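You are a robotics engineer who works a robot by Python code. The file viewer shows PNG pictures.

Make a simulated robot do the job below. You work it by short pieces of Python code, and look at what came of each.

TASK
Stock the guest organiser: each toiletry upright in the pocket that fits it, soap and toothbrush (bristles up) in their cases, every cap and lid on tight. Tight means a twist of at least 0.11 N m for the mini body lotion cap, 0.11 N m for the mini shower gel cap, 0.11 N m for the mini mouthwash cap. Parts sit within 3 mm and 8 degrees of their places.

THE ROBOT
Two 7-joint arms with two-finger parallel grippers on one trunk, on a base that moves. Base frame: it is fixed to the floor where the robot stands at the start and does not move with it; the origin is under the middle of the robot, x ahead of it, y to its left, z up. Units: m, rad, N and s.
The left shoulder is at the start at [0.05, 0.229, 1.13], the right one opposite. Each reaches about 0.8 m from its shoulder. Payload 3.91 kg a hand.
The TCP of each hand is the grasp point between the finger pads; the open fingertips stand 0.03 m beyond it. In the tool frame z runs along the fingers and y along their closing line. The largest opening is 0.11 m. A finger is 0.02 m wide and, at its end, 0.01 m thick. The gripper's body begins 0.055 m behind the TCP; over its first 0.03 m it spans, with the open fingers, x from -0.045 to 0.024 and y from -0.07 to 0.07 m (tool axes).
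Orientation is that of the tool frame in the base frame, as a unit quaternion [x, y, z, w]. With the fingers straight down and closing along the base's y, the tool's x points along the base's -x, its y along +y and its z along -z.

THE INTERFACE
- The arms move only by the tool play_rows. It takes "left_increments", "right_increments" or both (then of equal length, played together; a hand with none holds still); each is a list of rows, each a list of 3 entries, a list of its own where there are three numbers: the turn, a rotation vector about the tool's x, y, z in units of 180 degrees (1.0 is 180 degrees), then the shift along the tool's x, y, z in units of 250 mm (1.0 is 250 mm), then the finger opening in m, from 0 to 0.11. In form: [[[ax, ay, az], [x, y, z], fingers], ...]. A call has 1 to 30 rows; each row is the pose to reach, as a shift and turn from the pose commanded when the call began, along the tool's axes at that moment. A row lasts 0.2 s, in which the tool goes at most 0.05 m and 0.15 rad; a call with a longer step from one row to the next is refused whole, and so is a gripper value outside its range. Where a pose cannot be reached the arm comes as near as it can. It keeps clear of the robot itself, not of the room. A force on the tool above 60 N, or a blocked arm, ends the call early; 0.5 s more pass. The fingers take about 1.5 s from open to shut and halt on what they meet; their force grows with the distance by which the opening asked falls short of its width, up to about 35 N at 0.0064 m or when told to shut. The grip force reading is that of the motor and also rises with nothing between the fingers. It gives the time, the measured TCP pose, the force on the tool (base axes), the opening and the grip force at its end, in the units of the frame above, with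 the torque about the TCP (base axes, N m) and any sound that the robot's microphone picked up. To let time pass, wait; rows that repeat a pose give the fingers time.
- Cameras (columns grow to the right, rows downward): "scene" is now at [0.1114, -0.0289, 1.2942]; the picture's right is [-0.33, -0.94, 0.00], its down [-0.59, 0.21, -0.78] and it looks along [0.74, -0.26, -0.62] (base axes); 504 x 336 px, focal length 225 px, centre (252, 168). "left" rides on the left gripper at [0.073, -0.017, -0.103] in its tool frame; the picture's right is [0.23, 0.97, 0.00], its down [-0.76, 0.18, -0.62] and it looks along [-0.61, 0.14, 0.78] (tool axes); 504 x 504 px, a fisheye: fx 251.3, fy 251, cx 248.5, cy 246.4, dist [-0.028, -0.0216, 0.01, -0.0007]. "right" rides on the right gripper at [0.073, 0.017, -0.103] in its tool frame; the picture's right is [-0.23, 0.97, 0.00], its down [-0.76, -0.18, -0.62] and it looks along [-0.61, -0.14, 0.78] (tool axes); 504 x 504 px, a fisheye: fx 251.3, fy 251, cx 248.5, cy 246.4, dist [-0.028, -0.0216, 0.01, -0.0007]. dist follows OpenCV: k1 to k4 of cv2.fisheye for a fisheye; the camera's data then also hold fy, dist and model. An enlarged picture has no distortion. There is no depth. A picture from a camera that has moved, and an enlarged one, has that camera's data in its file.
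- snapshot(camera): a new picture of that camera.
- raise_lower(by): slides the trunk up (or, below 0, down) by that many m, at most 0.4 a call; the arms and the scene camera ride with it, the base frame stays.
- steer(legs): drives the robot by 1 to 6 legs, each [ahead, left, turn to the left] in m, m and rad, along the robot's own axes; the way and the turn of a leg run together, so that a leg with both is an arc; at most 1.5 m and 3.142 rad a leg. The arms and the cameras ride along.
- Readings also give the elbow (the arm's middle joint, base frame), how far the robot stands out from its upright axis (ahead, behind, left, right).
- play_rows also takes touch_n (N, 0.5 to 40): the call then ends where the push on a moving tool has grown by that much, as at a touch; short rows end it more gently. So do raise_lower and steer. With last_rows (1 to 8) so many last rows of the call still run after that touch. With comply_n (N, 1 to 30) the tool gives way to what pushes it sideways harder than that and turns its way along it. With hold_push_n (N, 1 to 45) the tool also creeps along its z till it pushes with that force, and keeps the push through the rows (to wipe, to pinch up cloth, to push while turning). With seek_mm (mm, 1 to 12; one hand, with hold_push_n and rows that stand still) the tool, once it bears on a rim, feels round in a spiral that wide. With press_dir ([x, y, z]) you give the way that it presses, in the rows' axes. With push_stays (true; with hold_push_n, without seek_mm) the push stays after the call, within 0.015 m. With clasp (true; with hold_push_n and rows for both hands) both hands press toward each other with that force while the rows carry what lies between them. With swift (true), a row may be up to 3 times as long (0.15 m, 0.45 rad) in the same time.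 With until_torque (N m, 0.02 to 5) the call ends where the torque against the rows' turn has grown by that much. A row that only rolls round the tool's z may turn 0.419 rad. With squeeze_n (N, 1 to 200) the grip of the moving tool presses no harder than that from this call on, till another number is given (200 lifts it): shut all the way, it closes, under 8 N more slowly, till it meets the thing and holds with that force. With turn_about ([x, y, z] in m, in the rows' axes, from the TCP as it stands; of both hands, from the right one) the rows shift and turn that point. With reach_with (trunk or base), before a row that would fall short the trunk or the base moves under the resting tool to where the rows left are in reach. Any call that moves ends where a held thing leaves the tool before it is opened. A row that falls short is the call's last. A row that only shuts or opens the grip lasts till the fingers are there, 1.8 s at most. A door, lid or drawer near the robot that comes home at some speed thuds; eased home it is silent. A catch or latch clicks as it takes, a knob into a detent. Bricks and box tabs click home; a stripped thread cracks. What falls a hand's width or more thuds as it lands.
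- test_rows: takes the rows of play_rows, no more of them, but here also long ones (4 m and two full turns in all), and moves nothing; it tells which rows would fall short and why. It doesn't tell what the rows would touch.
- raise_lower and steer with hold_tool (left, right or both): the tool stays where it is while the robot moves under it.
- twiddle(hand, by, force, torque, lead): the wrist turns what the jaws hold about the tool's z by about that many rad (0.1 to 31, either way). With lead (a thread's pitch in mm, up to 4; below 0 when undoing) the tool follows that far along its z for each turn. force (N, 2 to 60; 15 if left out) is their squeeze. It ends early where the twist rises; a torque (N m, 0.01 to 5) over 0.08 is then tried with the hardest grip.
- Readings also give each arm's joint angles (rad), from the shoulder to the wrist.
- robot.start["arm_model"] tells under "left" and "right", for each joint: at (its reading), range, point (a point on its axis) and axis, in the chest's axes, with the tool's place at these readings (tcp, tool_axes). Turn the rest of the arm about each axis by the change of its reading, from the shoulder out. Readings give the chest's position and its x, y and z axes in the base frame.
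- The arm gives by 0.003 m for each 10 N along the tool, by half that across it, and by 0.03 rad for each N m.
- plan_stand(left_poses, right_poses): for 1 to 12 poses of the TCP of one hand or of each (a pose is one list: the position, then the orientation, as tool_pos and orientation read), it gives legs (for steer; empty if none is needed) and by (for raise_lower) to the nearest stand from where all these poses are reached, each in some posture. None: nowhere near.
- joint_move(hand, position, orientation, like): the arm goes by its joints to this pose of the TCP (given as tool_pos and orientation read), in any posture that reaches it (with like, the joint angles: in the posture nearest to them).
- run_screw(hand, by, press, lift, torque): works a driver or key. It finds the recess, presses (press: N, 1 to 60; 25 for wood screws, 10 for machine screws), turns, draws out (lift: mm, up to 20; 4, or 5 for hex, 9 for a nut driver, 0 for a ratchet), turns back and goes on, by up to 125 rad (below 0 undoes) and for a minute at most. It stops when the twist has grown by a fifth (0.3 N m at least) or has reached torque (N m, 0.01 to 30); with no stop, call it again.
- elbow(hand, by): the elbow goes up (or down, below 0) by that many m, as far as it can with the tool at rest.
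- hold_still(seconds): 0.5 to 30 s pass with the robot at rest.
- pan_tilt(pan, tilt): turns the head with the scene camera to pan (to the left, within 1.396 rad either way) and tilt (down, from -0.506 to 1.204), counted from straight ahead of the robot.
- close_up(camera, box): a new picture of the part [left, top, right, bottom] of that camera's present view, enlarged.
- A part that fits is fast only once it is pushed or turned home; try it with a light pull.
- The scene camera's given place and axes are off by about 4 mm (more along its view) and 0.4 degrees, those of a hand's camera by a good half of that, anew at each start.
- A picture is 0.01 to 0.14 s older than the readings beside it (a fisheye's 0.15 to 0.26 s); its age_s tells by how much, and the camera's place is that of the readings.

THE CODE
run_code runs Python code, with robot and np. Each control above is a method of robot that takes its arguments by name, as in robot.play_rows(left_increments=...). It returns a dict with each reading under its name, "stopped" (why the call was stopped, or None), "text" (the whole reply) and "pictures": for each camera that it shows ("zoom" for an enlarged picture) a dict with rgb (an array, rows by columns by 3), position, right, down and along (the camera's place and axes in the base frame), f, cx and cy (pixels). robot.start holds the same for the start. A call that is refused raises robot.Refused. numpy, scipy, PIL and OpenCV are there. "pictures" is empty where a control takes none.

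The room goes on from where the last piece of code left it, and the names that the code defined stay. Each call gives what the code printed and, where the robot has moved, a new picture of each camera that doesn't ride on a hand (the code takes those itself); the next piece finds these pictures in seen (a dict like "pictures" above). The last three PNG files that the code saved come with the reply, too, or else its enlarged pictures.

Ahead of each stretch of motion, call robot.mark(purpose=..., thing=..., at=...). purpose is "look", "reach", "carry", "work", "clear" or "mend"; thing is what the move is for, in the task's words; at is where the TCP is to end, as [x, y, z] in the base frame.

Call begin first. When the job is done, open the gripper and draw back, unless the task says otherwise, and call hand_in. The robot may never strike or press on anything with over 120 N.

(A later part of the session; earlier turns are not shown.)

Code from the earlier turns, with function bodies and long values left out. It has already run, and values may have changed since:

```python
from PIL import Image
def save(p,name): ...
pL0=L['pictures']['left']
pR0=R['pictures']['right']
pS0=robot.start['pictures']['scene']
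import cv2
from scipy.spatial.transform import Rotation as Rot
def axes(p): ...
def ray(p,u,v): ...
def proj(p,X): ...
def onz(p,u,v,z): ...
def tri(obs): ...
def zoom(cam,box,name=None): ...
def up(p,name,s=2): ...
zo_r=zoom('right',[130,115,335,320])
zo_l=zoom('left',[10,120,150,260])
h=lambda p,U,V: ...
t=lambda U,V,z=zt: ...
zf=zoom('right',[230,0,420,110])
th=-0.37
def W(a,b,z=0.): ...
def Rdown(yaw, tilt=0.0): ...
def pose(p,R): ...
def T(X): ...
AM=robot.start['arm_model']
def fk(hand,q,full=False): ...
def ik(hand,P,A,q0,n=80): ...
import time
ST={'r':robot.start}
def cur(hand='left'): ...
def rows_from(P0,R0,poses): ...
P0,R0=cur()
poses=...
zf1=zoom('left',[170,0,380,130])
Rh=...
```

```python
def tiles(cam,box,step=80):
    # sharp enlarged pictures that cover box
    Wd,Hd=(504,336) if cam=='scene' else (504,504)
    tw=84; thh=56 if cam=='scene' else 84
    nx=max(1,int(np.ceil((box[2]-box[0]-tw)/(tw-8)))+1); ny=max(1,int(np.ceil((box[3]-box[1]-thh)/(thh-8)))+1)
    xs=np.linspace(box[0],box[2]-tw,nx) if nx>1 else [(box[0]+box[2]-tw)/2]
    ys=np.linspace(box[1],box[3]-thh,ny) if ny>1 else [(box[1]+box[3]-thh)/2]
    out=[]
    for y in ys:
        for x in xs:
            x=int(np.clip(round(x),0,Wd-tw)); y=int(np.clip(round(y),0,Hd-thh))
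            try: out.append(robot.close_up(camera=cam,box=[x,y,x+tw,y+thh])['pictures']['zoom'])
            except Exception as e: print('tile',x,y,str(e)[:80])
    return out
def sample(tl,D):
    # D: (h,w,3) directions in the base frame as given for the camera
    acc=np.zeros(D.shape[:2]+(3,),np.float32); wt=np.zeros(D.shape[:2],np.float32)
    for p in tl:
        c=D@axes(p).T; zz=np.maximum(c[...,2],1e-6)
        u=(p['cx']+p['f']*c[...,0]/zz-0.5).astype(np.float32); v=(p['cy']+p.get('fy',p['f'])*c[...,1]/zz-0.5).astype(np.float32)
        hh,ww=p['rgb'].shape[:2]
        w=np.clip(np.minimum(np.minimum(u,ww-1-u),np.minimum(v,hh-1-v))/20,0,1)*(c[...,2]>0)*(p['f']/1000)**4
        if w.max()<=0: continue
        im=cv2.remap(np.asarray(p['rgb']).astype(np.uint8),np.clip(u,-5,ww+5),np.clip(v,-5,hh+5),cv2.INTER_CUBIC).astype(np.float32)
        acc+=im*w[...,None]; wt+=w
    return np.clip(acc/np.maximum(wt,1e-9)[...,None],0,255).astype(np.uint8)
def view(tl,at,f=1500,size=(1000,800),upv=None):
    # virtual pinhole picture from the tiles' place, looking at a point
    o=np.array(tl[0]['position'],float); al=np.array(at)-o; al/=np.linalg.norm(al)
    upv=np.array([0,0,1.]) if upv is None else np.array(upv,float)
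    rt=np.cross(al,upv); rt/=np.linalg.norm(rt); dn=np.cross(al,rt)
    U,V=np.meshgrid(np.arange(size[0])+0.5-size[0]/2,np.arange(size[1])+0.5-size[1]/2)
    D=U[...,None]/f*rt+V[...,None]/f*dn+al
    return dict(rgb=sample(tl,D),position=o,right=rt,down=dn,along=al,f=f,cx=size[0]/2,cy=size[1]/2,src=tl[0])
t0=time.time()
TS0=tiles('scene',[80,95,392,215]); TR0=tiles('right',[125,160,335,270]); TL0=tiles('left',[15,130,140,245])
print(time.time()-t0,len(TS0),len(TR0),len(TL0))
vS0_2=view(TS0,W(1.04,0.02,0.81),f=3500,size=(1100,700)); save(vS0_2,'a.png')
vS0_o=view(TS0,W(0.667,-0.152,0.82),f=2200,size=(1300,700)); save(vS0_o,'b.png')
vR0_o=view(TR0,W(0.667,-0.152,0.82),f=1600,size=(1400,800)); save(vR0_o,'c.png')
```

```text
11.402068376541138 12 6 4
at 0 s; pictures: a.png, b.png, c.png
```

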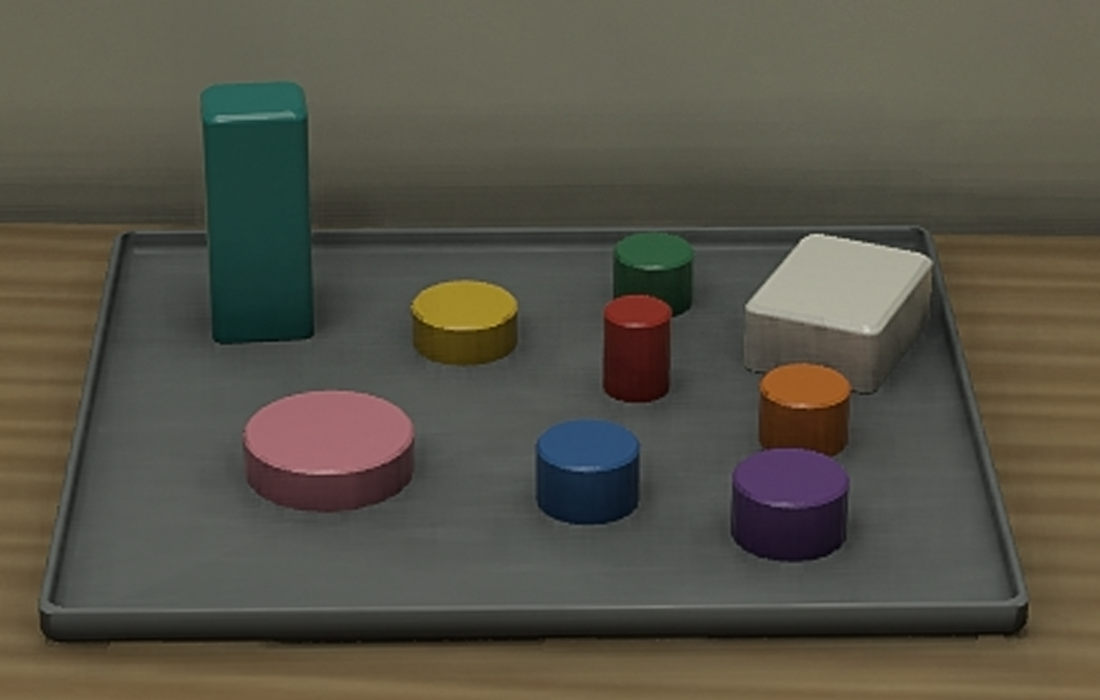

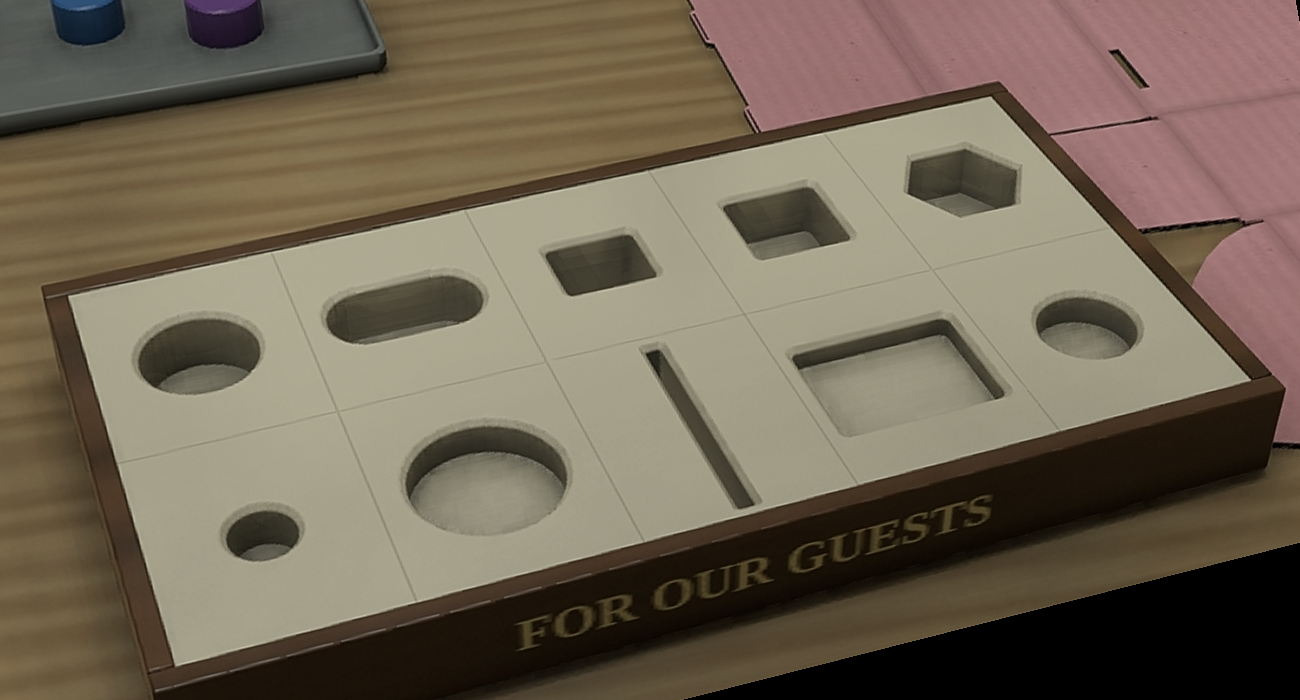

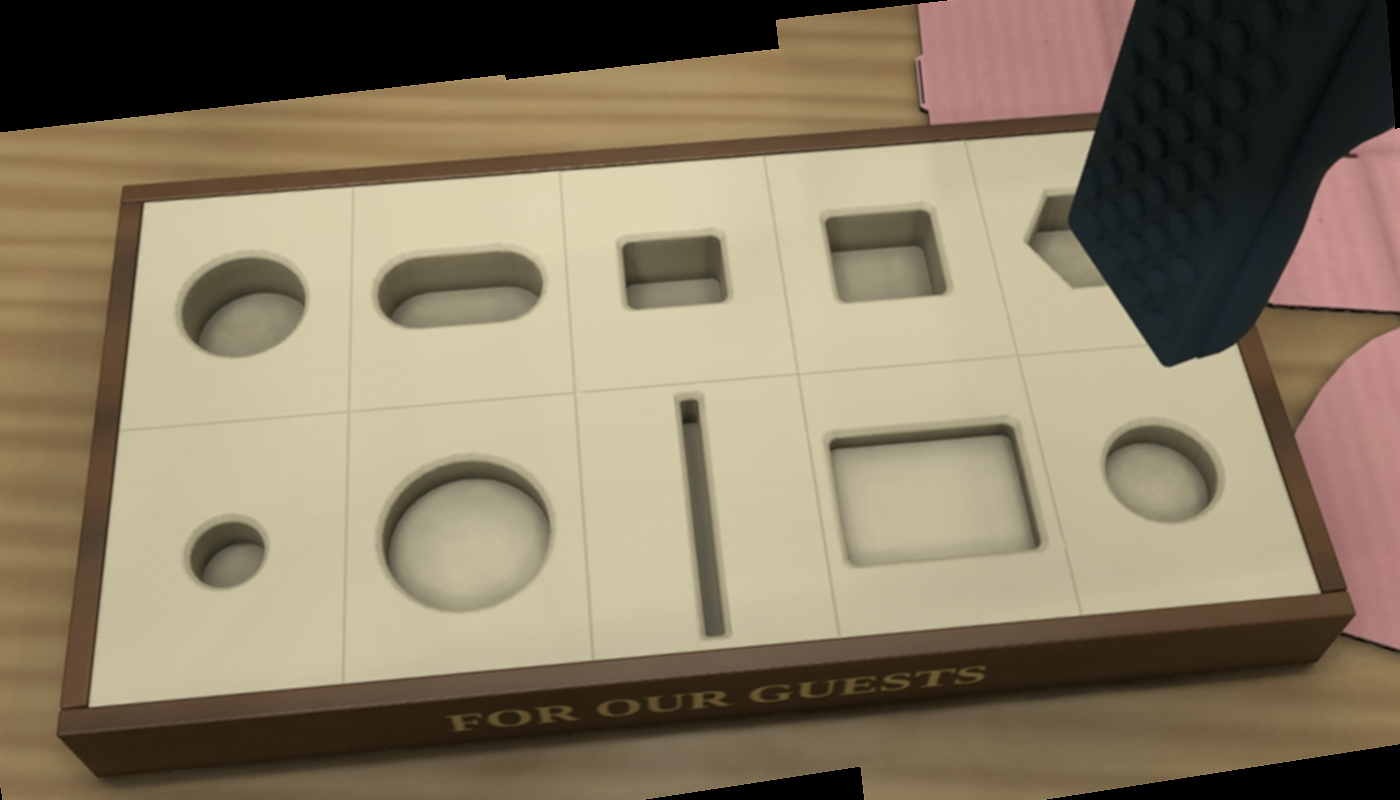

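```python
def show(r,hand='left'):
    ST['r']=r
    P=np.array(r[hand+'_tool_pos']); R=Rot.from_quat(r[hand+'_orientation'])
    zt_=R.apply([0,0,1]); xt=R.apply([-1,0,0])
    print('stop:',r['stopped'],'| T',T(P).round(4),'yawT %.1f'%np.degrees((np.arctan2(xt[1],xt[0])-th+np.pi)%(2*np.pi)-np.pi),'zaxis',T(zt_).round(3),'w',r[hand+'_width'],'gf',r[hand+'_gripper_force'],'F',r[hand+'_ft_force'],'Tq',r[hand+'_ft_torque'])
    print('   q',r[hand+'_joint angles'],'elbow',T(r[hand+'_elbow']).round(3),'chest',T(r['chest position']).round(4),'base',r['robot x, y, heading'],'clock',r['clock'])
def leg_to(a,b,hd):
    x,y,h0=ST['r']['robot x, y, heading']; D=W(a,b)[:2]-[x,y]; d=hd-h0
    c,s=np.cos(-h0-d/2),np.sin(-h0-d/2); v=np.array([c*D[0]-s*D[1],s*D[0]+c*D[1]])/np.sinc(d/2/np.pi)
    return [float(v[0]),float(v[1]),float(d)]
robot.mark(purpose='reach',thing='toiletries on the left tray',at=[0.49,-0.03,1.15])
lg=leg_to(0.12,0.20,th-0.175); print(lg)
r=robot.steer(legs=[lg]); show(r)
r=robot.pan_tilt(pan=0.3,tilt=0.67); show(r); print(r['text'])
```

```text
[0.1441002155302783, 0.19368655797836476, -0.5419999999999999]
stop: None | T [0.4702 0.1499 1.1498] yawT -9.7 zaxis [-0.002 -0.    -1.   ] w 0.1102 gf 0.0 F [0.1, 0.3, 0.3] Tq [0.0, -0.04, -0.02]
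   q [1.909, 0.258, -1.26, 1.716, -1.168, 1.895, -1.566] elbow [0.5   0.432 1.237] chest [0.1219 0.2027 1.1311] base [0.1865, 0.1456, -0.542] clock 2.4
stop: None | T [0.4713 0.1512 1.1505] yawT -9.9 zaxis [ 0.  0. -1.] w 0.1102 gf 0.1 F [0.2, -0.5, 0.2] Tq [-0.01, -0.02, 0.01]
   q [1.909, 0.258, -1.26, 1.716, -1.168, 1.895, -1.566] elbow [0.504 0.432 1.235] chest [0.1234 0.2028 1.1297] base [0.1868, 0.1458, -0.542] clock 3.8
clock: 3.8
left_tool_pos: [0.4941, -0.0295, 1.1505]
left_orientation: [0.268, 0.963, 0.0, 0.0]
left_ft_force: [0.2, -0.5, 0.2]
left_ft_torque: [-0.01, -0.02, 0.01]
left_width: 0.1102
left_gripper_force: 0.1
left_joint angles: [1.909, 0.258, -1.26, 1.716, -1.168, 1.895, -1.566]
left_elbow: [0.6262, 0.2209, 1.2347]
right_tool_pos: [0.365, -0.3031, 1.156]
right_orientation: [0.267, 0.964, 0.0, 0.0]
right_ft_force: [-0.8, 0.2, -0.2]
right_ft_torque: [0.01, 0.0, 0.04]
right_width: 0.1101
right_gripper_force: 0.0
right_joint angles: [-0.311, 2.276, 0.658, 1.845, -0.866, 1.597, -2.512]
right_elbow: [0.0649, -0.3127, 1.3242]
trunk travel left (down, up): [-0.35, 0.153]
robot x, y, heading: [0.1868, 0.1458, -0.542]
stands out: [0.428, 0.295, 0.349, 0.532]
chest position: [0.1884, 0.1445, 1.1297]
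chest axes: [[0.8576, -0.5143, 0.0], [0.5143, 0.8576, 0.0], [0.0, 0.0, 1.0]]
head pan, tilt: [0.298, 0.67]
at 4 s; pictures: scene
```

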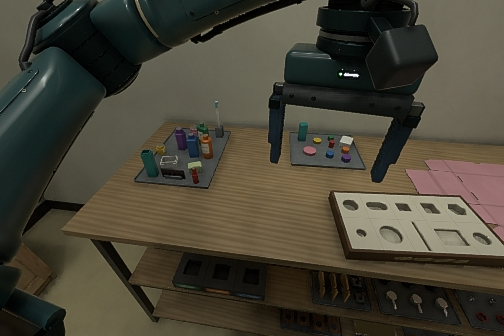

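```python
TS1=tiles('scene',[125,92,240,195])+tiles('scene',[285,115,370,171])+tiles('scene',[322,185,504,272])+tiles('scene',[55,205,139,261])
print({k:v for k,v in TS1[0].items() if k!='rgb'}); print({k:v for k,v in seen['scene'].items() if k!='rgb'})
vS1_1=view(TS1,W(0.93,0.56,0.85),f=3200,size=(1300,1100)); save(vS1_1,'a.png')
vS1_2=view(TS1,W(1.04,0.02,0.81),f=3500,size=(1100,700)); save(vS1_2,'b.png')
vS1_o=view(TS1,W(0.667,-0.152,0.82),f=2200,size=(1300,800)); save(vS1_o,'c.png')
```

```text
{'position': array([0.2978, 0.1087, 1.2942]), 'right': array([-0.2391, -0.971 ,  0.    ]), 'down': array([-0.6032,  0.1485, -0.7836]), 'along': array([ 0.7609, -0.1873, -0.6212]), 'f': 1351.4, 'cx': 762.0, 'cy': 456.0, 'age_s': 0.037}
{'position': array([0.2978, 0.1087, 1.2942]), 'right': array([-0.2391, -0.971 ,  0.    ]), 'down': array([-0.6032,  0.1485, -0.7836]), 'along': array([ 0.7609, -0.1873, -0.6212]), 'f': 225.2, 'cx': 252.0, 'cy': 168.0, 'age_s': 0.037}
at 4 s; pictures: a.png, b.png, c.png
```

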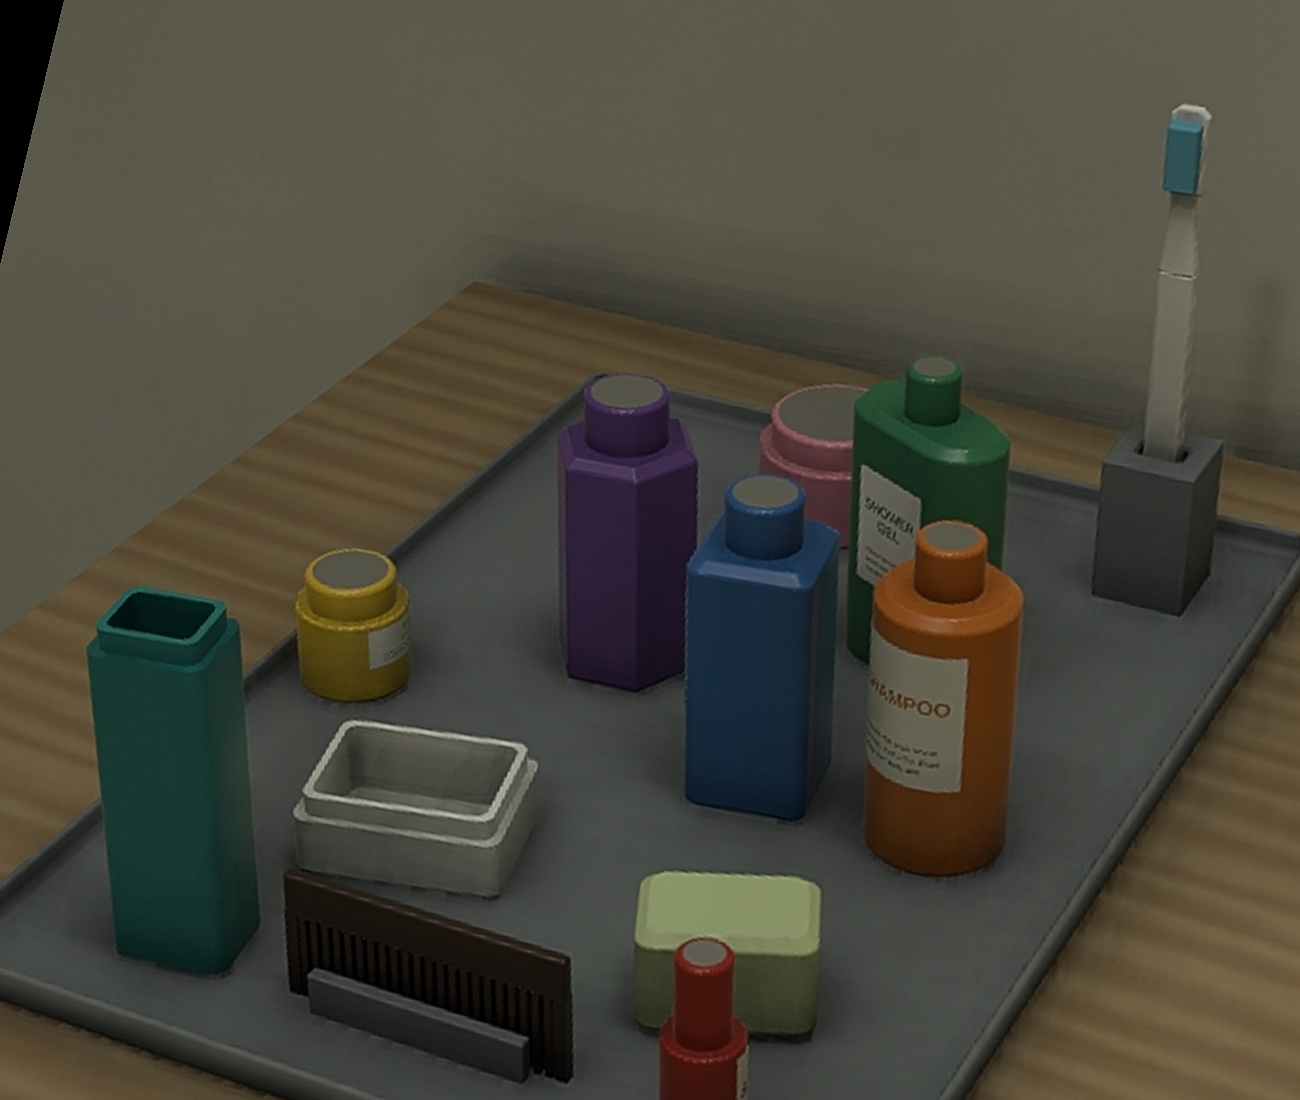

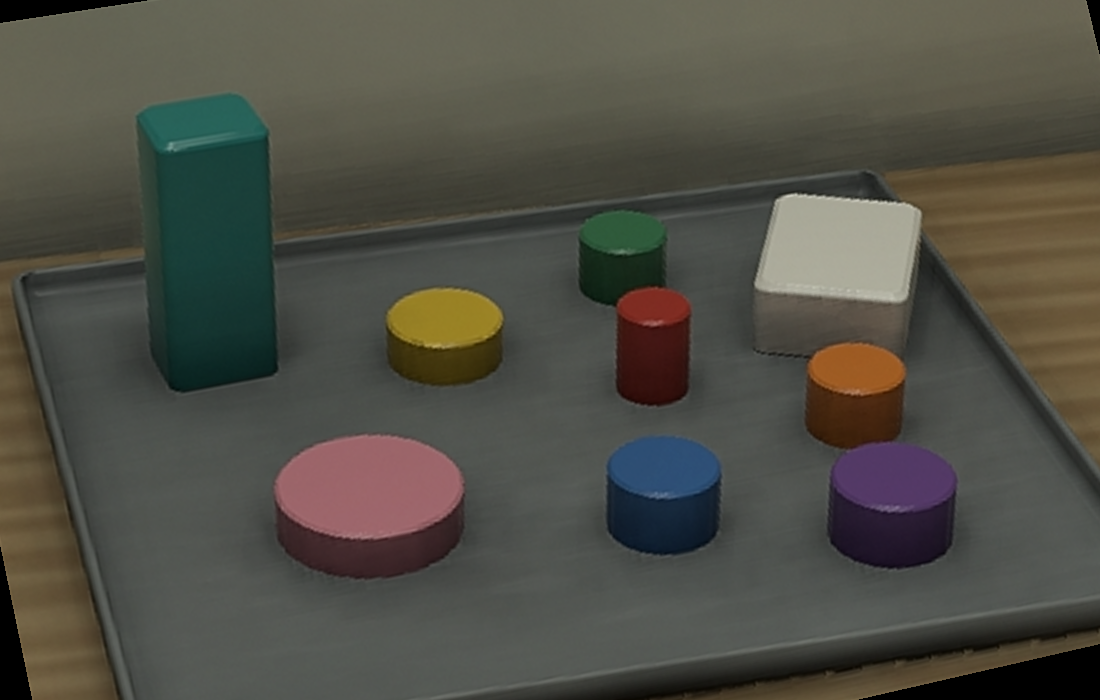

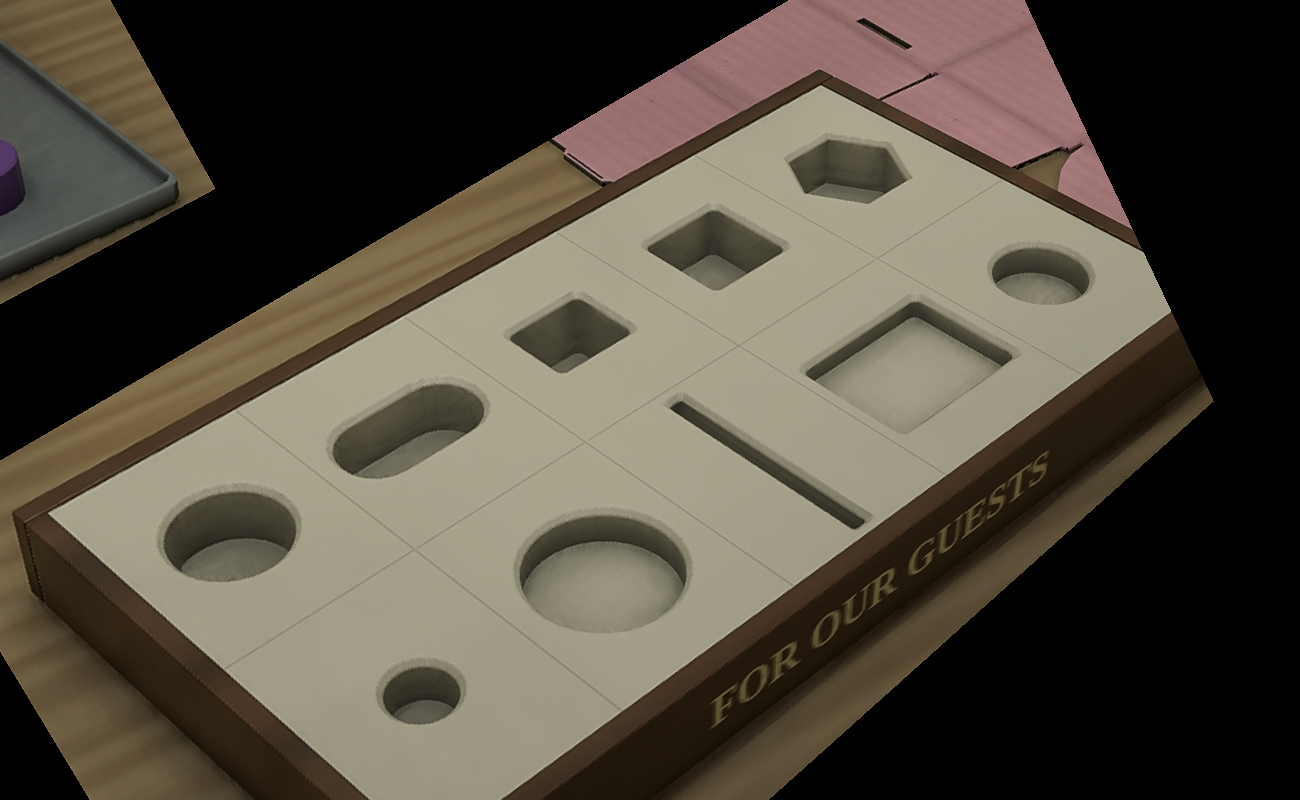

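```python
rl=robot.snapshot(camera='left'); rr=robot.snapshot(camera='right'); pL1=rl['pictures']['left']; pR1=rr['pictures']['right']
print(rl['text']); print(rl.keys())
def camR(p): return Rot.from_matrix(axes(p).T)
for a_,b_ in ((pL0,pR0),(pL1,pR1)):
    print(camR(a_).inv().apply(b_['position']-a_['position']), (camR(a_).inv()*camR(b_)).as_rotvec())
for p,r_,hd in ((pL0,robot.start,'left'),(pL1,ST['r'],'left'),(pR0,robot.start,'right'),(pR1,ST['r'],'right')):
    R=Rot.from_quat(r_[hd+'_orientation']); print(hd,R.inv().apply(p['position']-np.array(r_[hd+'_tool_pos'])),R.inv().apply(axes(p)).ravel())
print(pL1['position'],pR1['position'])
im=np.hstack([pL1['rgb'],pR1['rgb']]); Image.fromarray(im).save('a.png')
```

```text
taken
dict_keys(['stopped', 'text', 'taken', 'pictures'])
[-0.269  -0.0216 -0.0264] [-0.0014 -0.2846  0.3602]
[-0.2663 -0.022  -0.0262] [-0.0023 -0.2895  0.3633]
left [ 0.0728 -0.0161 -0.1023] [ 0.2262  0.9741  0.0013 -0.7634  0.1782 -0.6208 -0.6049  0.1394  0.7839]
left [ 0.0723 -0.0171 -0.1027] [ 0.2316  0.9728 -0.0005 -0.7617  0.181  -0.6221 -0.6051  0.1444  0.7829]
right [ 0.0722  0.0162 -0.1052] [-0.2307  0.973   0.     -0.7605 -0.1804 -0.6238 -0.6069 -0.1439  0.7816]
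right [ 0.0739  0.0172 -0.1039] [-0.2311  0.9729 -0.0004 -0.7604 -0.1809 -0.6237 -0.6069 -0.144   0.7815]
[ 0.4234 -0.0068  1.2532] [ 0.3105 -0.2503  1.2599]
at 4 s; pictures: a.png
```

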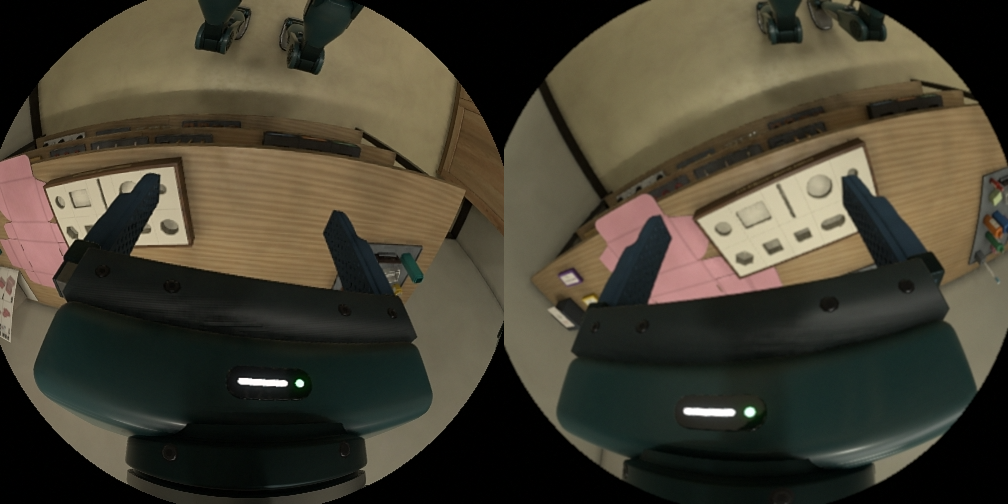

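```python
TL1=tiles('left',[40,150,200,255])+tiles('left',[340,225,430,309]); TR1=tiles('right',[185,135,380,285])+tiles('right',[420,160,504,290])
vL1_o=view(TL1,W(0.667,-0.152,0.82),f=1600,size=(1400,900),upv=W(1,0,0)); save(vL1_o,'a.png')
vR1_o=view(TR1,W(0.667,-0.152,0.82),f=1600,size=(1400,800),upv=W(1,0,0)); save(vR1_o,'b.png')
vR1_1=view(TR1,W(0.93,0.56,0.85),f=2200,size=(1200,800)); save(vR1_1,'c.png')
```

```text
at 4 s; pictures: a.png, b.png, c.png
```

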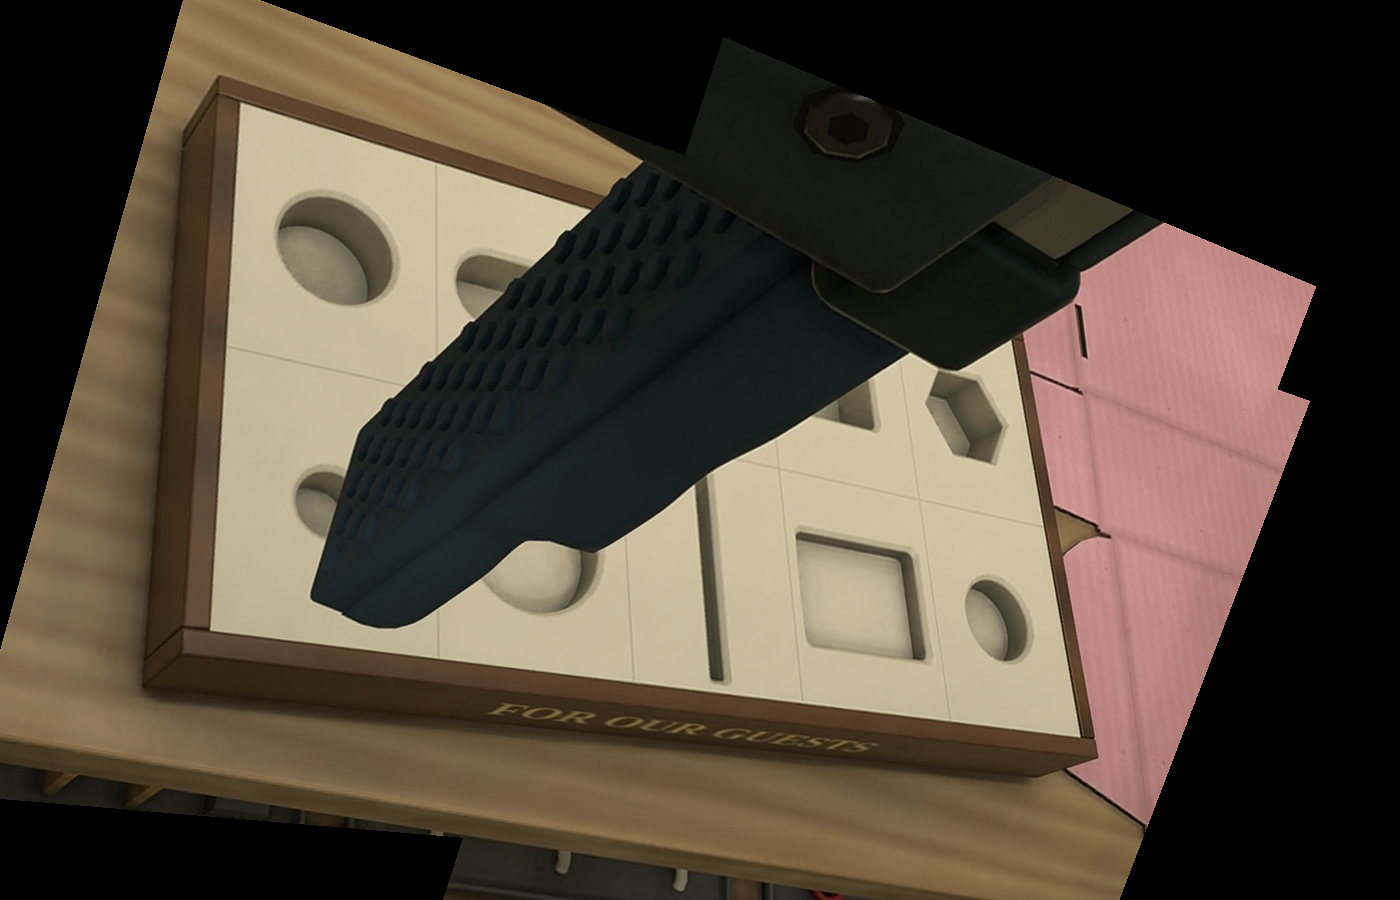

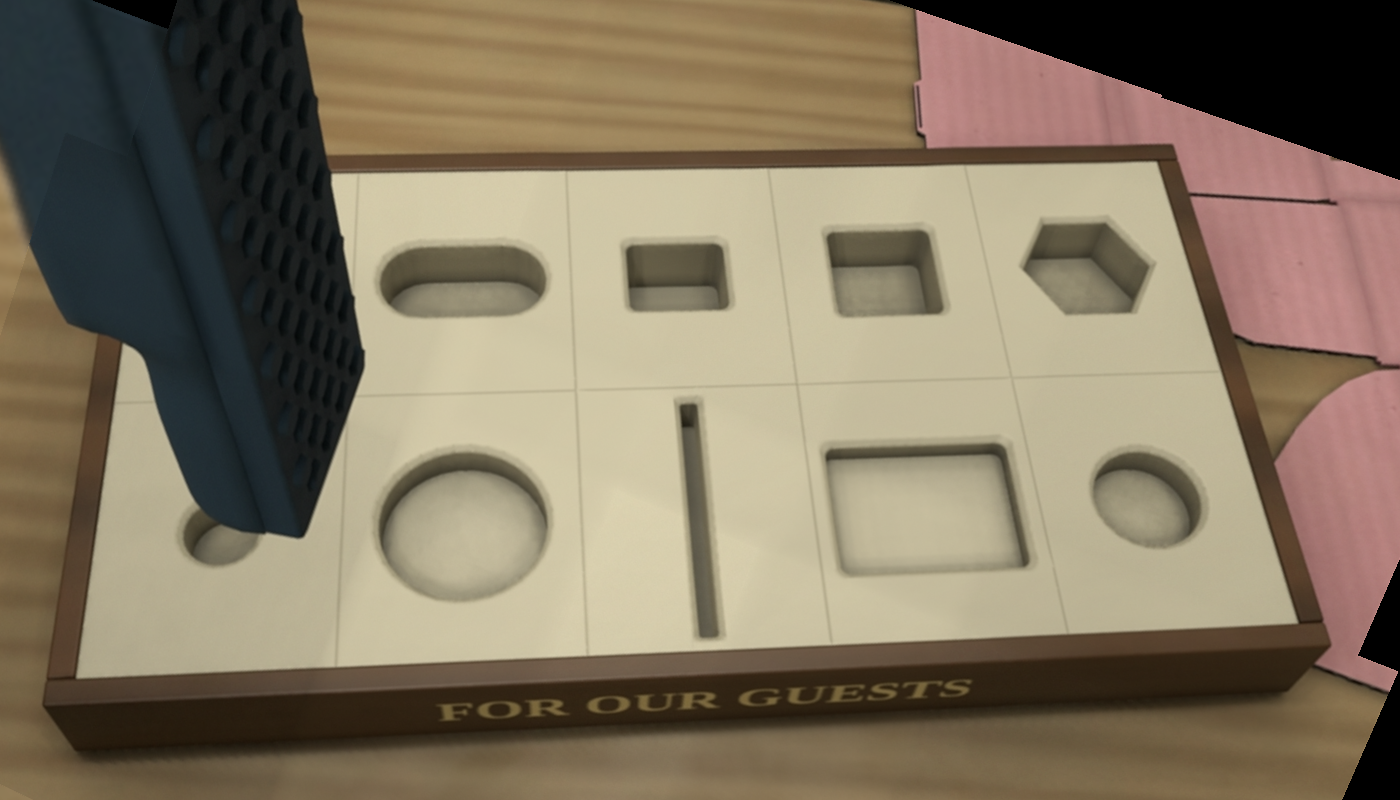

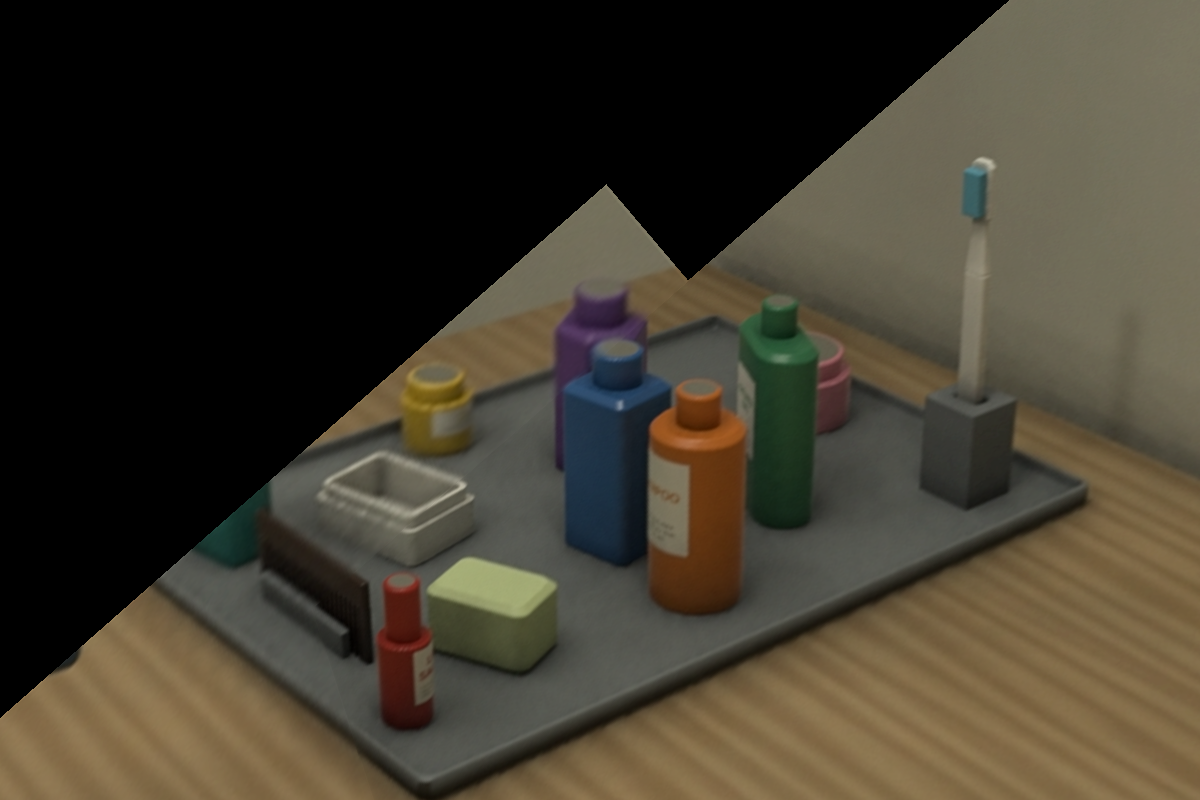

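```python
for p in TR1: print(p['position'],p['along'],p['f'],p['cx'],p['cy'],p['rgb'].shape)
from scipy.optimize import least_squares
G={}
G['S0']=(vS0_o,{(0,0):(69,296),(1,0):(272,253),(2,0):(466,211),(3,0):(649,171),(4,0):(824,134),(5,0):(991,97),(0,1):(119,463),(1,1):(337,411),(2,1):(546,361),(3,1):(744,314),(4,1):(932,270),(5,1):(1110,229),(0,2):(175,665),(1,2):(415,600),(2,2):(642,541),(3,2):(857,484),(4,2):(1059,430),(5,2):(1251,381)})
G['R0']=(vR0_o,{(0,0):(144,203),(1,0):(353,187),(2,0):(560,172),(3,0):(764,156),(4,0):(965,141),(0,1):(119,430),(1,1):(349,412),(2,1):(575,393),(3,1):(798,374),(4,1):(1018,355),(0,2):(90,706),(1,2):(343,682),(2,2):(593,659),(3,2):(839,636),(4,2):(1082,614),(5,2):(1320,593)})
G['S1']=(vS1_o,{(0,0):(49,514),(1,0):(237,410),(2,0):(405,316),(3,0):(557,233),(4,0):(696,155),(5,0):(823,85),(0,1):(226,668),(1,1):(415,549),(2,1):(585,441),(3,1):(738,345),(4,1):(876,258),(5,1):(1001,181),(1,2):(622,709),(2,2):(792,584),(3,2):(945,473),(4,2):(1081,374)})
G['L1']=(vL1_o,{(0,0):(240,103),(1,0):(436,163),(0,1):(227,347),(3,1):(779,468),(4,1):(919,498),(5,1):(1044,526),(0,2):(211,630),(1,2):(438,657),(2,2):(634,681),(3,2):(803,701),(4,2):(950,720),(5,2):(1080,736)})
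G['R1']=(vR1_o,{(1,0):(358,174),(2,0):(566,171),(3,0):(768,169),(4,0):(965,166),(5,0):(1157,162),(0,1):(113,403),(2,1):(576,390),(3,1):(797,384),(4,1):(1012,378),(5,1):(1221,372),(0,2):(78,678),(1,2):(335,666),(2,2):(588,655),(3,2):(832,644),(4,2):(1068,634),(5,2):(1297,624)})
PTS={ # name: list of (viewkey, view, u, v)
'c_yel':[('S0',vS0_2,465,305),('S1',vS1_2,445,317)],'c_pink':[('S0',vS0_2,329,432),('S1',vS1_2,370,486)],'c_blue':[('S0',vS0_2,588,445),('S1',vS1_2,664,466)],
'c_red':[('S0',vS0_2,637,311),('S1',vS1_2,653,306)],'c_green':[('S0',vS0_2,653,251),('S1',vS1_2,623,232)],'c_orange':[('S0',vS0_2,805,385),('S1',vS1_2,856,368)],'c_purple':[('S0',vS0_2,790,477),('S1',vS1_2,893,476)],
'c_teal':[('S0',vS0_2,254,100),('S1',vS1_2,202,120)],'c_white':[('S0',vS0_2,841,282),('S1',vS1_2,838,246)],
'yel':[('S1',vS1_1,351,571),('R1',vR1_1,436,374)],'purple':[('S1',vS1_1,627,393),('R1',vR1_1,601,289)],'blue':[('S1',vS1_1,765,494),('R1',vR1_1,618,349)],'orange':[('S1',vS1_1,951,538),('R1',vR1_1,699,388)],
'green':[('S1',vS1_1,934,367),('R1',vR1_1,780,302)],'red':[('S1',vS1_1,705,953),('R1',vR1_1,401,581)],'brush':[('S1',vS1_1,1191,108),('R1',vR1_1,984,161)],'soap':[('S1',vS1_1,729,903),('R1',vR1_1,493,581)],
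'dish':[('S1',vS1_1,417,772),('R1',vR1_1,396,484)],'combR':[('S1',vS1_1,568,959),('R1',vR1_1,364,577)],'holderFR':[('S1',vS1_1,1181,612),('R1',vR1_1,967,507)],'corner':[('S1',vS1_1,476,282),('R1',vR1_1,706,263)],
}
def corr(p,src,m,n=np.zeros(6)):
    # p with the camera's mount error m and this view's own error n (both in the real camera's axes)
    A=axes(src).T; e=np.array(m)+np.array(n); dR=Rot.from_rotvec(A@e[3:]); q=dict(p)
    q['position']=np.array(p['position'])+A@e[:3]
    for k in('right','down','along'): q[k]=dR.apply(p[k])
    return q
def gridpt(g,i,j):
    c,s=np.cos(g[3]),np.sin(g[3]); a=(1-j)*g[4]; b=(2.5-i)*g[5]
    return np.array([g[0]+c*a-s*b,g[1]+s*a+c*b,g[2]])
VK=list(G); PK=list(PTS)
def unpack(x):
    return x[:6],dict(S=x[6:12],L=x[12:18],R=x[18:24]),{k:x[24+6*i:30+6*i] for i,k in enumerate(VK)},{k:x[24+6*len(VK)+3*i:27+6*len(VK)+3*i] for i,k in enumerate(PK)}
def res(x):
    g,M,N,X=unpack(x); o=[]
    for k,(v,d) in G.items():
        q=corr(v,v['src'],M[k[0]],N[k]); o+=list(((proj(q,[gridpt(g,*ij) for ij in d])-np.array(list(d.values())))/1.0).ravel())
    for n,obs in PTS.items():
        for k,v,U,V in obs: o+=list((proj(corr(v,v['src'],M[k[0]],N[k]),X[n])-[U,V])/2.0)
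    o+=list(M['S']/[.003,.003,.005,.005,.005,.005])
    for c in 'LR': o+=list(M[c]/[.0015,.0015,.003,.003,.003,.003])
    for k in VK: o+=list(N[k]/([.0005,.0005,.0003,.0003,.0003,.001] if k[0]=='S' else [.0008]*3+[.002]*3))
    return np.array(o)
x0=np.r_[0.567,-0.383,0.826,-0.27,0.092,0.074,np.zeros(18+6*len(VK)),np.ravel([tri([o[1:] for o in PTS[k]])[0] for k in PK])]
sol=least_squares(res,x0,x_scale=0.001); g,M,N,X=unpack(sol.x)
print('rms',np.sqrt(np.mean(sol.fun**2)),'grid',g,T(g[:3]),np.degrees(g[3]-th)); print(M); print(N)
for k in PK: print(k,T(X[k]))
```

```text
[ 0.3105 -0.2503  1.2599] [ 0.4464 -0.4357 -0.7815] 1318.2 378.2 648.7 (504, 504, 3)
[ 0.3105 -0.2503  1.2599] [ 0.4464 -0.4357 -0.7815] 1299.8 56.5 646.7 (504, 504, 3)
[ 0.3105 -0.2503  1.2599] [ 0.4464 -0.4357 -0.7815] 1124.0 -216.3 619.4 (504, 504, 3)
[ 0.3105 -0.2503  1.2599] [ 0.4464 -0.4357 -0.7815] 1456.4 382.3 272.7 (504, 504, 3)
[ 0.3105 -0.2503  1.2599] [ 0.4464 -0.4357 -0.7815] 1440.7 49.8 272.9 (504, 504, 3)
[ 0.3105 -0.2503  1.2599] [ 0.4464 -0.4357 -0.7815] 1259.4 -241.6 271.6 (504, 504, 3)
[ 0.3105 -0.2503  1.2599] [ 0.4464 -0.4357 -0.7815] 236.3 -3.0 506.6 (504, 504, 3)
[ 0.3105 -0.2503  1.2599] [ 0.4464 -0.4357 -0.7815] 491.4 -409.7 245.7 (504, 504, 3)
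rms 0.5405430204762812 grid [ 0.5609 -0.3746  0.8357 -0.2891  0.0893  0.0699] [ 0.6584 -0.1464  0.8357] 4.636105235484862
{'S': array([ 0.0008, -0.0017,  0.0019, -0.0015, -0.0027, -0.0069]), 'L': array([-0.0001,  0.0015, -0.003 , -0.0014, -0.0023,  0.0032]), 'R': array([ 0.0006, -0.0013,  0.0047,  0.0036,  0.0004, -0.    ])}
{'S0': array([ 0.0002,  0.0001,  0.0001,  0.    , -0.0001, -0.0006]), 'R0': array([ 0.0004, -0.0005,  0.0003,  0.0018,  0.0005,  0.0015]), 'S1': array([-0.0002, -0.0001, -0.0001, -0.    ,  0.0001,  0.0004]), 'L1': array([-0.    ,  0.0004, -0.0002, -0.0006, -0.001 ,  0.0014]), 'R1': array([-0.0003,  0.0002, -0.    , -0.0001, -0.0003, -0.0015])}
c_yel [1.0572 0.0492 0.8159]
c_pink [0.9774 0.0847 0.8159]
c_blue [0.9629 0.0118 0.8207]
c_red [ 1.0291 -0.0022  0.8287]
c_green [ 1.0842 -0.0076  0.8214]
c_orange [ 0.9987 -0.05    0.8209]
c_purple [ 0.9456 -0.0433  0.821 ]
c_teal [1.0683 0.1118 0.8776]
c_white [ 1.0607 -0.0639  0.8229]
yel [0.898  0.6411 0.8369]
purple [0.9436 0.5767 0.8879]
blue [0.9026 0.5147 0.8917]
orange [0.8998 0.4615 0.894 ]
green [0.9788 0.4997 0.8979]
red [0.7566 0.4593 0.8606]
brush [1.0506 0.4556 0.9566]
soap [0.8118 0.4799 0.8314]
dish [0.8357 0.5826 0.8239]
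combR [0.7648 0.4987 0.8402]
holderFR [1.0392 0.4407 0.8035]
corner [1.1648 0.7554 0.7905]
at 4 s; pictures: none, as the robot has not moved
```

```python
pS1=seen['scene'] if 'scene' in seen else None
pS1=robot.snapshot(camera='scene')['pictures']['scene']
cS1=corr(pS1,pS1,M['S'],N['S1']); cS0=corr(pS0,pS0,M['S'],N['S0'])
def ortho(tl,m,n,ctr,z,size=(0.4,0.4),res=0.0004,yaw=0.):
    # top view on the plane z; picture up = +a (turned by yaw), left = +b
    src=tl[0]; A=axes(src).T; e=np.array(m)+np.array(n); dR=Rot.from_rotvec(A@e[3:]).as_matrix(); o=np.array(src['position'])+A@e[:3]
    w,hh=int(size[1]/res),int(size[0]/res)
    U,V=np.meshgrid(np.arange(w)+0.5-w/2,np.arange(hh)+0.5-hh/2)
    ea=W(np.cos(yaw),np.sin(yaw)); eb=W(-np.sin(yaw),np.cos(yaw)); c=W(ctr[0],ctr[1],z)
    P=c-V[...,None]*res*ea-U[...,None]*res*eb
    return dict(rgb=sample(tl,(P-o)@dR),c=c,ea=ea,eb=eb,res=res,w=w,h=hh,o=o)
def opt(O,U,V): return T(O['c']-(V-O['h']/2)*O['res']*O['ea']-(U-O['w']/2)*O['res']*O['eb'])
TLe=tiles('left',[30,110,260,194])+tiles('left',[250,115,480,215])
O=ortho(TLe,M['L'],N['L1'],(0.56,0.15),0.801,size=(0.3,1.3),res=0.001); save(O,'a.png')
O2=ortho(TLe,M['L'],N['L1'],(0.56,0.15),0.45,size=(0.3,1.3),res=0.001); save(O2,'b.png')
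def stand_map(a_s,b_s,phi):
    hd=th-np.radians(phi); Rs=Rot.from_euler('z',hd); base=W(a_s,b_s)-Rs.apply([0.05,0.229,0])
    x,y,h0=ST['r']['robot x, y, heading']; Rc=Rot.from_euler('z',h0)
    return base,hd,lambda P,R:(Rc.apply(Rs.inv().apply(P-base))+[x,y,0],Rc*Rs.inv()*R)
def TP(a,b,z,psi,tilt=0.): return W(a,b,z),Rdown(th+np.radians(psi),np.radians(tilt))
P0,R0=cur()
base,hd,mp=stand_map(0.515,0.255,70); print(T(base))
for nm,(a,b,z,psi) in dict(teal=(0.775,0.64,0.88,0),red=(0.757,0.459,0.85,0),comb=(0.77,0.535,0.85,0),dish=(0.836,0.583,0.84,0),yel=(0.898,0.641,0.85,0),purple=(0.944,0.577,0.87,0),brush=(1.05,0.456,0.92,0),pink=(1.05,0.58,0.85,0),cgreen=(1.084,-0.008,0.836,0),cyel=(1.057,0.049,0.836,0),hexp=(0.715,-0.283,0.88,-85),lipp=(0.60,-0.011,0.87,-85)).items():
    seq=[TP(0.75,0.05,1.05,-40),TP(0.85,0.3,1.05,0),TP(a,b,1.02,psi),TP(a,b,z,psi)]
    print(nm,robot.test_rows(left_increments=rows_from(P0,R0,[mp(*s)+(0.05,) for s in seq]))['text'][:260])
```

```text
[0.2827 0.2237 0.    ]
teal left hand would fall short: row 3, 4 (row 3: joint 2, 6 at its end (1 is at the shoulder); short by 0.252 m and 0.0 rad; another posture of the arm reaches the last pose; with reach_with the robot looks for a place from which the rows are in reach)
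red left hand would fall short: row 3, 4 (row 3: joint 2, 6 at its end (1 is at the shoulder); short by 0.106 m and 0.0 rad; another posture of the arm reaches the last pose; with reach_with the robot looks for a place from which the rows are in reach)
comb left hand would fall short: row 3, 4 (row 3: joint 2, 6 at its end (1 is at the shoulder); short by 0.162 m and 0.0 rad; another posture of the arm reaches the last pose; with reach_with the robot looks for a place from which the rows are in reach)
dish left hand would fall short: row 3, 4 (row 3: joint 2, 6 at its end (1 is at the shoulder); short by 0.167 m and 0.0 rad; another posture of the arm reaches the last pose; with reach_with the robot looks for a place from which the rows are in reach)
yel left hand would fall short: row 3, 4 (row 3: joint 2, 6, 7 at its end (1 is at the shoulder); short by 0.109 m and 0.0 rad; another posture of the arm reaches the last pose; with reach_with the robot looks for a place from which the rows are in reach)
purple left hand would fall short: row 3, 4 (row 3: joint 7 at its end (1 is at the shoulder); short by 0.057 m and 0.0 rad; another posture of the arm reaches the last pose; with reach_with the robot looks for a place from which the rows are in reach)
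brush left hand would fall short: row 3, 4 (row 3: joint 7 at its end (1 is at the shoulder); short by 0.015 m and 0.0 rad; another posture of the arm reaches the last pose; with reach_with the robot looks for a place from which the rows are in reach)
pink left hand would fall short: row 3, 4 (row 3: joint 7 at its end (1 is at the shoulder); short by 0.11 m and 0.017 rad; no clear posture reaches the last pose from here; it does with the base 0.0 m ahead and 0.1 to the left; it does with the tool turned by [0.5
cgreen left hand would fall short: row 3, 4 (row 3: the arm is stretched; short by 0.022 m and 0.0 rad; no clear posture reaches the last pose from here; it does with the base 0.071 m ahead and 0.071 to the left; it does with the tool turned by [0.332, -0.401, 0.0] r
cyel every row is in reach
hexp every row is in reach
lipp every row is in reach
at 4 s; pictures: scene, a.png, b.png
```

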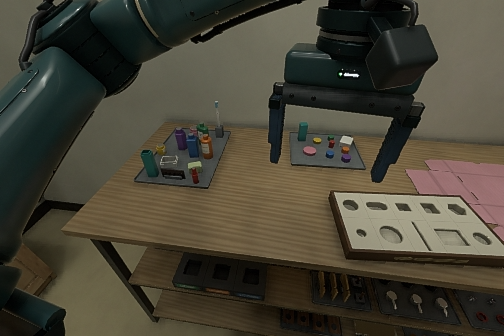

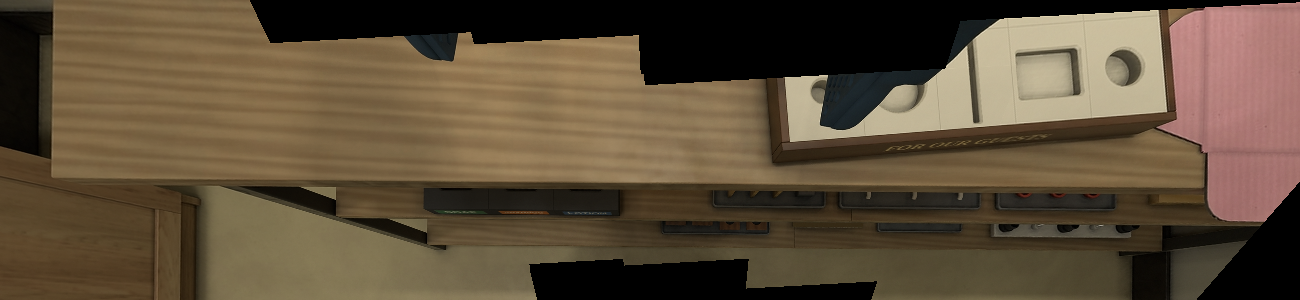

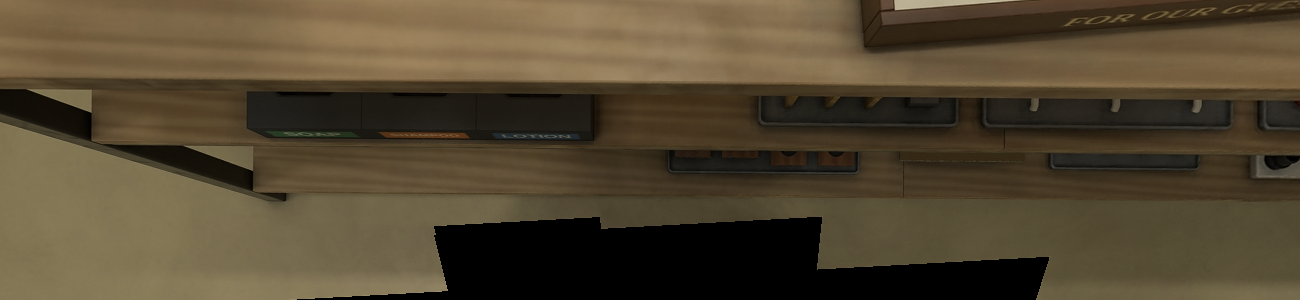

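```python
def tst(stand,seq):
    base,hd,mp=stand_map(*stand); P0,R0=cur()
    return robot.test_rows(left_increments=rows_from(P0,R0,[mp(*TP(*s))+(0.05,) for s in seq]))['text'][:200]
stA=(0.465,0.26,50); print(T(stand_map(*stA)[0]))
for nm,(a,b,z,psi,pa,pb,pz,pp) in dict(orange=(0.9,0.46,0.87,90,0.69,-0.003,0.88,95),green=(0.979,0.5,0.87,60,0.697,-0.073,0.88,95),teal=(0.775,0.64,0.87,90,0.703,-0.143,0.87,95),purple=(0.944,0.577,0.87,90,0.715,-0.283,0.88,95),red=(0.757,0.459,0.85,90,0.6,-0.011,0.87,95),comb=(0.77,0.535,0.85,85,0.614,-0.15,0.87,5),dish=(0.836,0.583,0.84,90,0.62,-0.22,0.87,95),yel=(0.898,0.641,0.85,90,0.625,-0.29,0.87,95)).items():
    seq=[(0.8,0.2,1.0,20),(a,b,0.98,psi),(a,b,z,psi),(a,b,0.99,psi),(0.8,0.2,0.99,pp),(pa,pb,0.96,pp),(pa,pb,pz,pp),(pa,pb,0.98,pp),(0.8,0.2,0.99,90),(0.775,0.64,0.95,90)]
    print(nm,tst(stA,seq))
zw=zoom('scene',[10,160,136,244]); save(zw,'a.png'); print({k:v for k,v in zw.items() if k!='rgb'})
```

```text
[0.2574 0.1511 0.    ]
orange every row is in reach
green every row is in reach
teal every row is in reach
purple every row is in reach
red every row is in reach
comb every row is in reach
dish every row is in reach
yel every row is in reach
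{'position': array([0.2978, 0.1087, 1.2942]), 'right': array([-0.2391, -0.971 ,  0.    ]), 'down': array([-0.6032,  0.1485, -0.7836]), 'along': array([ 0.7609, -0.1873, -0.6212]), 'f': 900.9, 'cx': 968.0, 'cy': 32.0, 'age_s': 0.037}
at 4 s; pictures: scene, a.png
```

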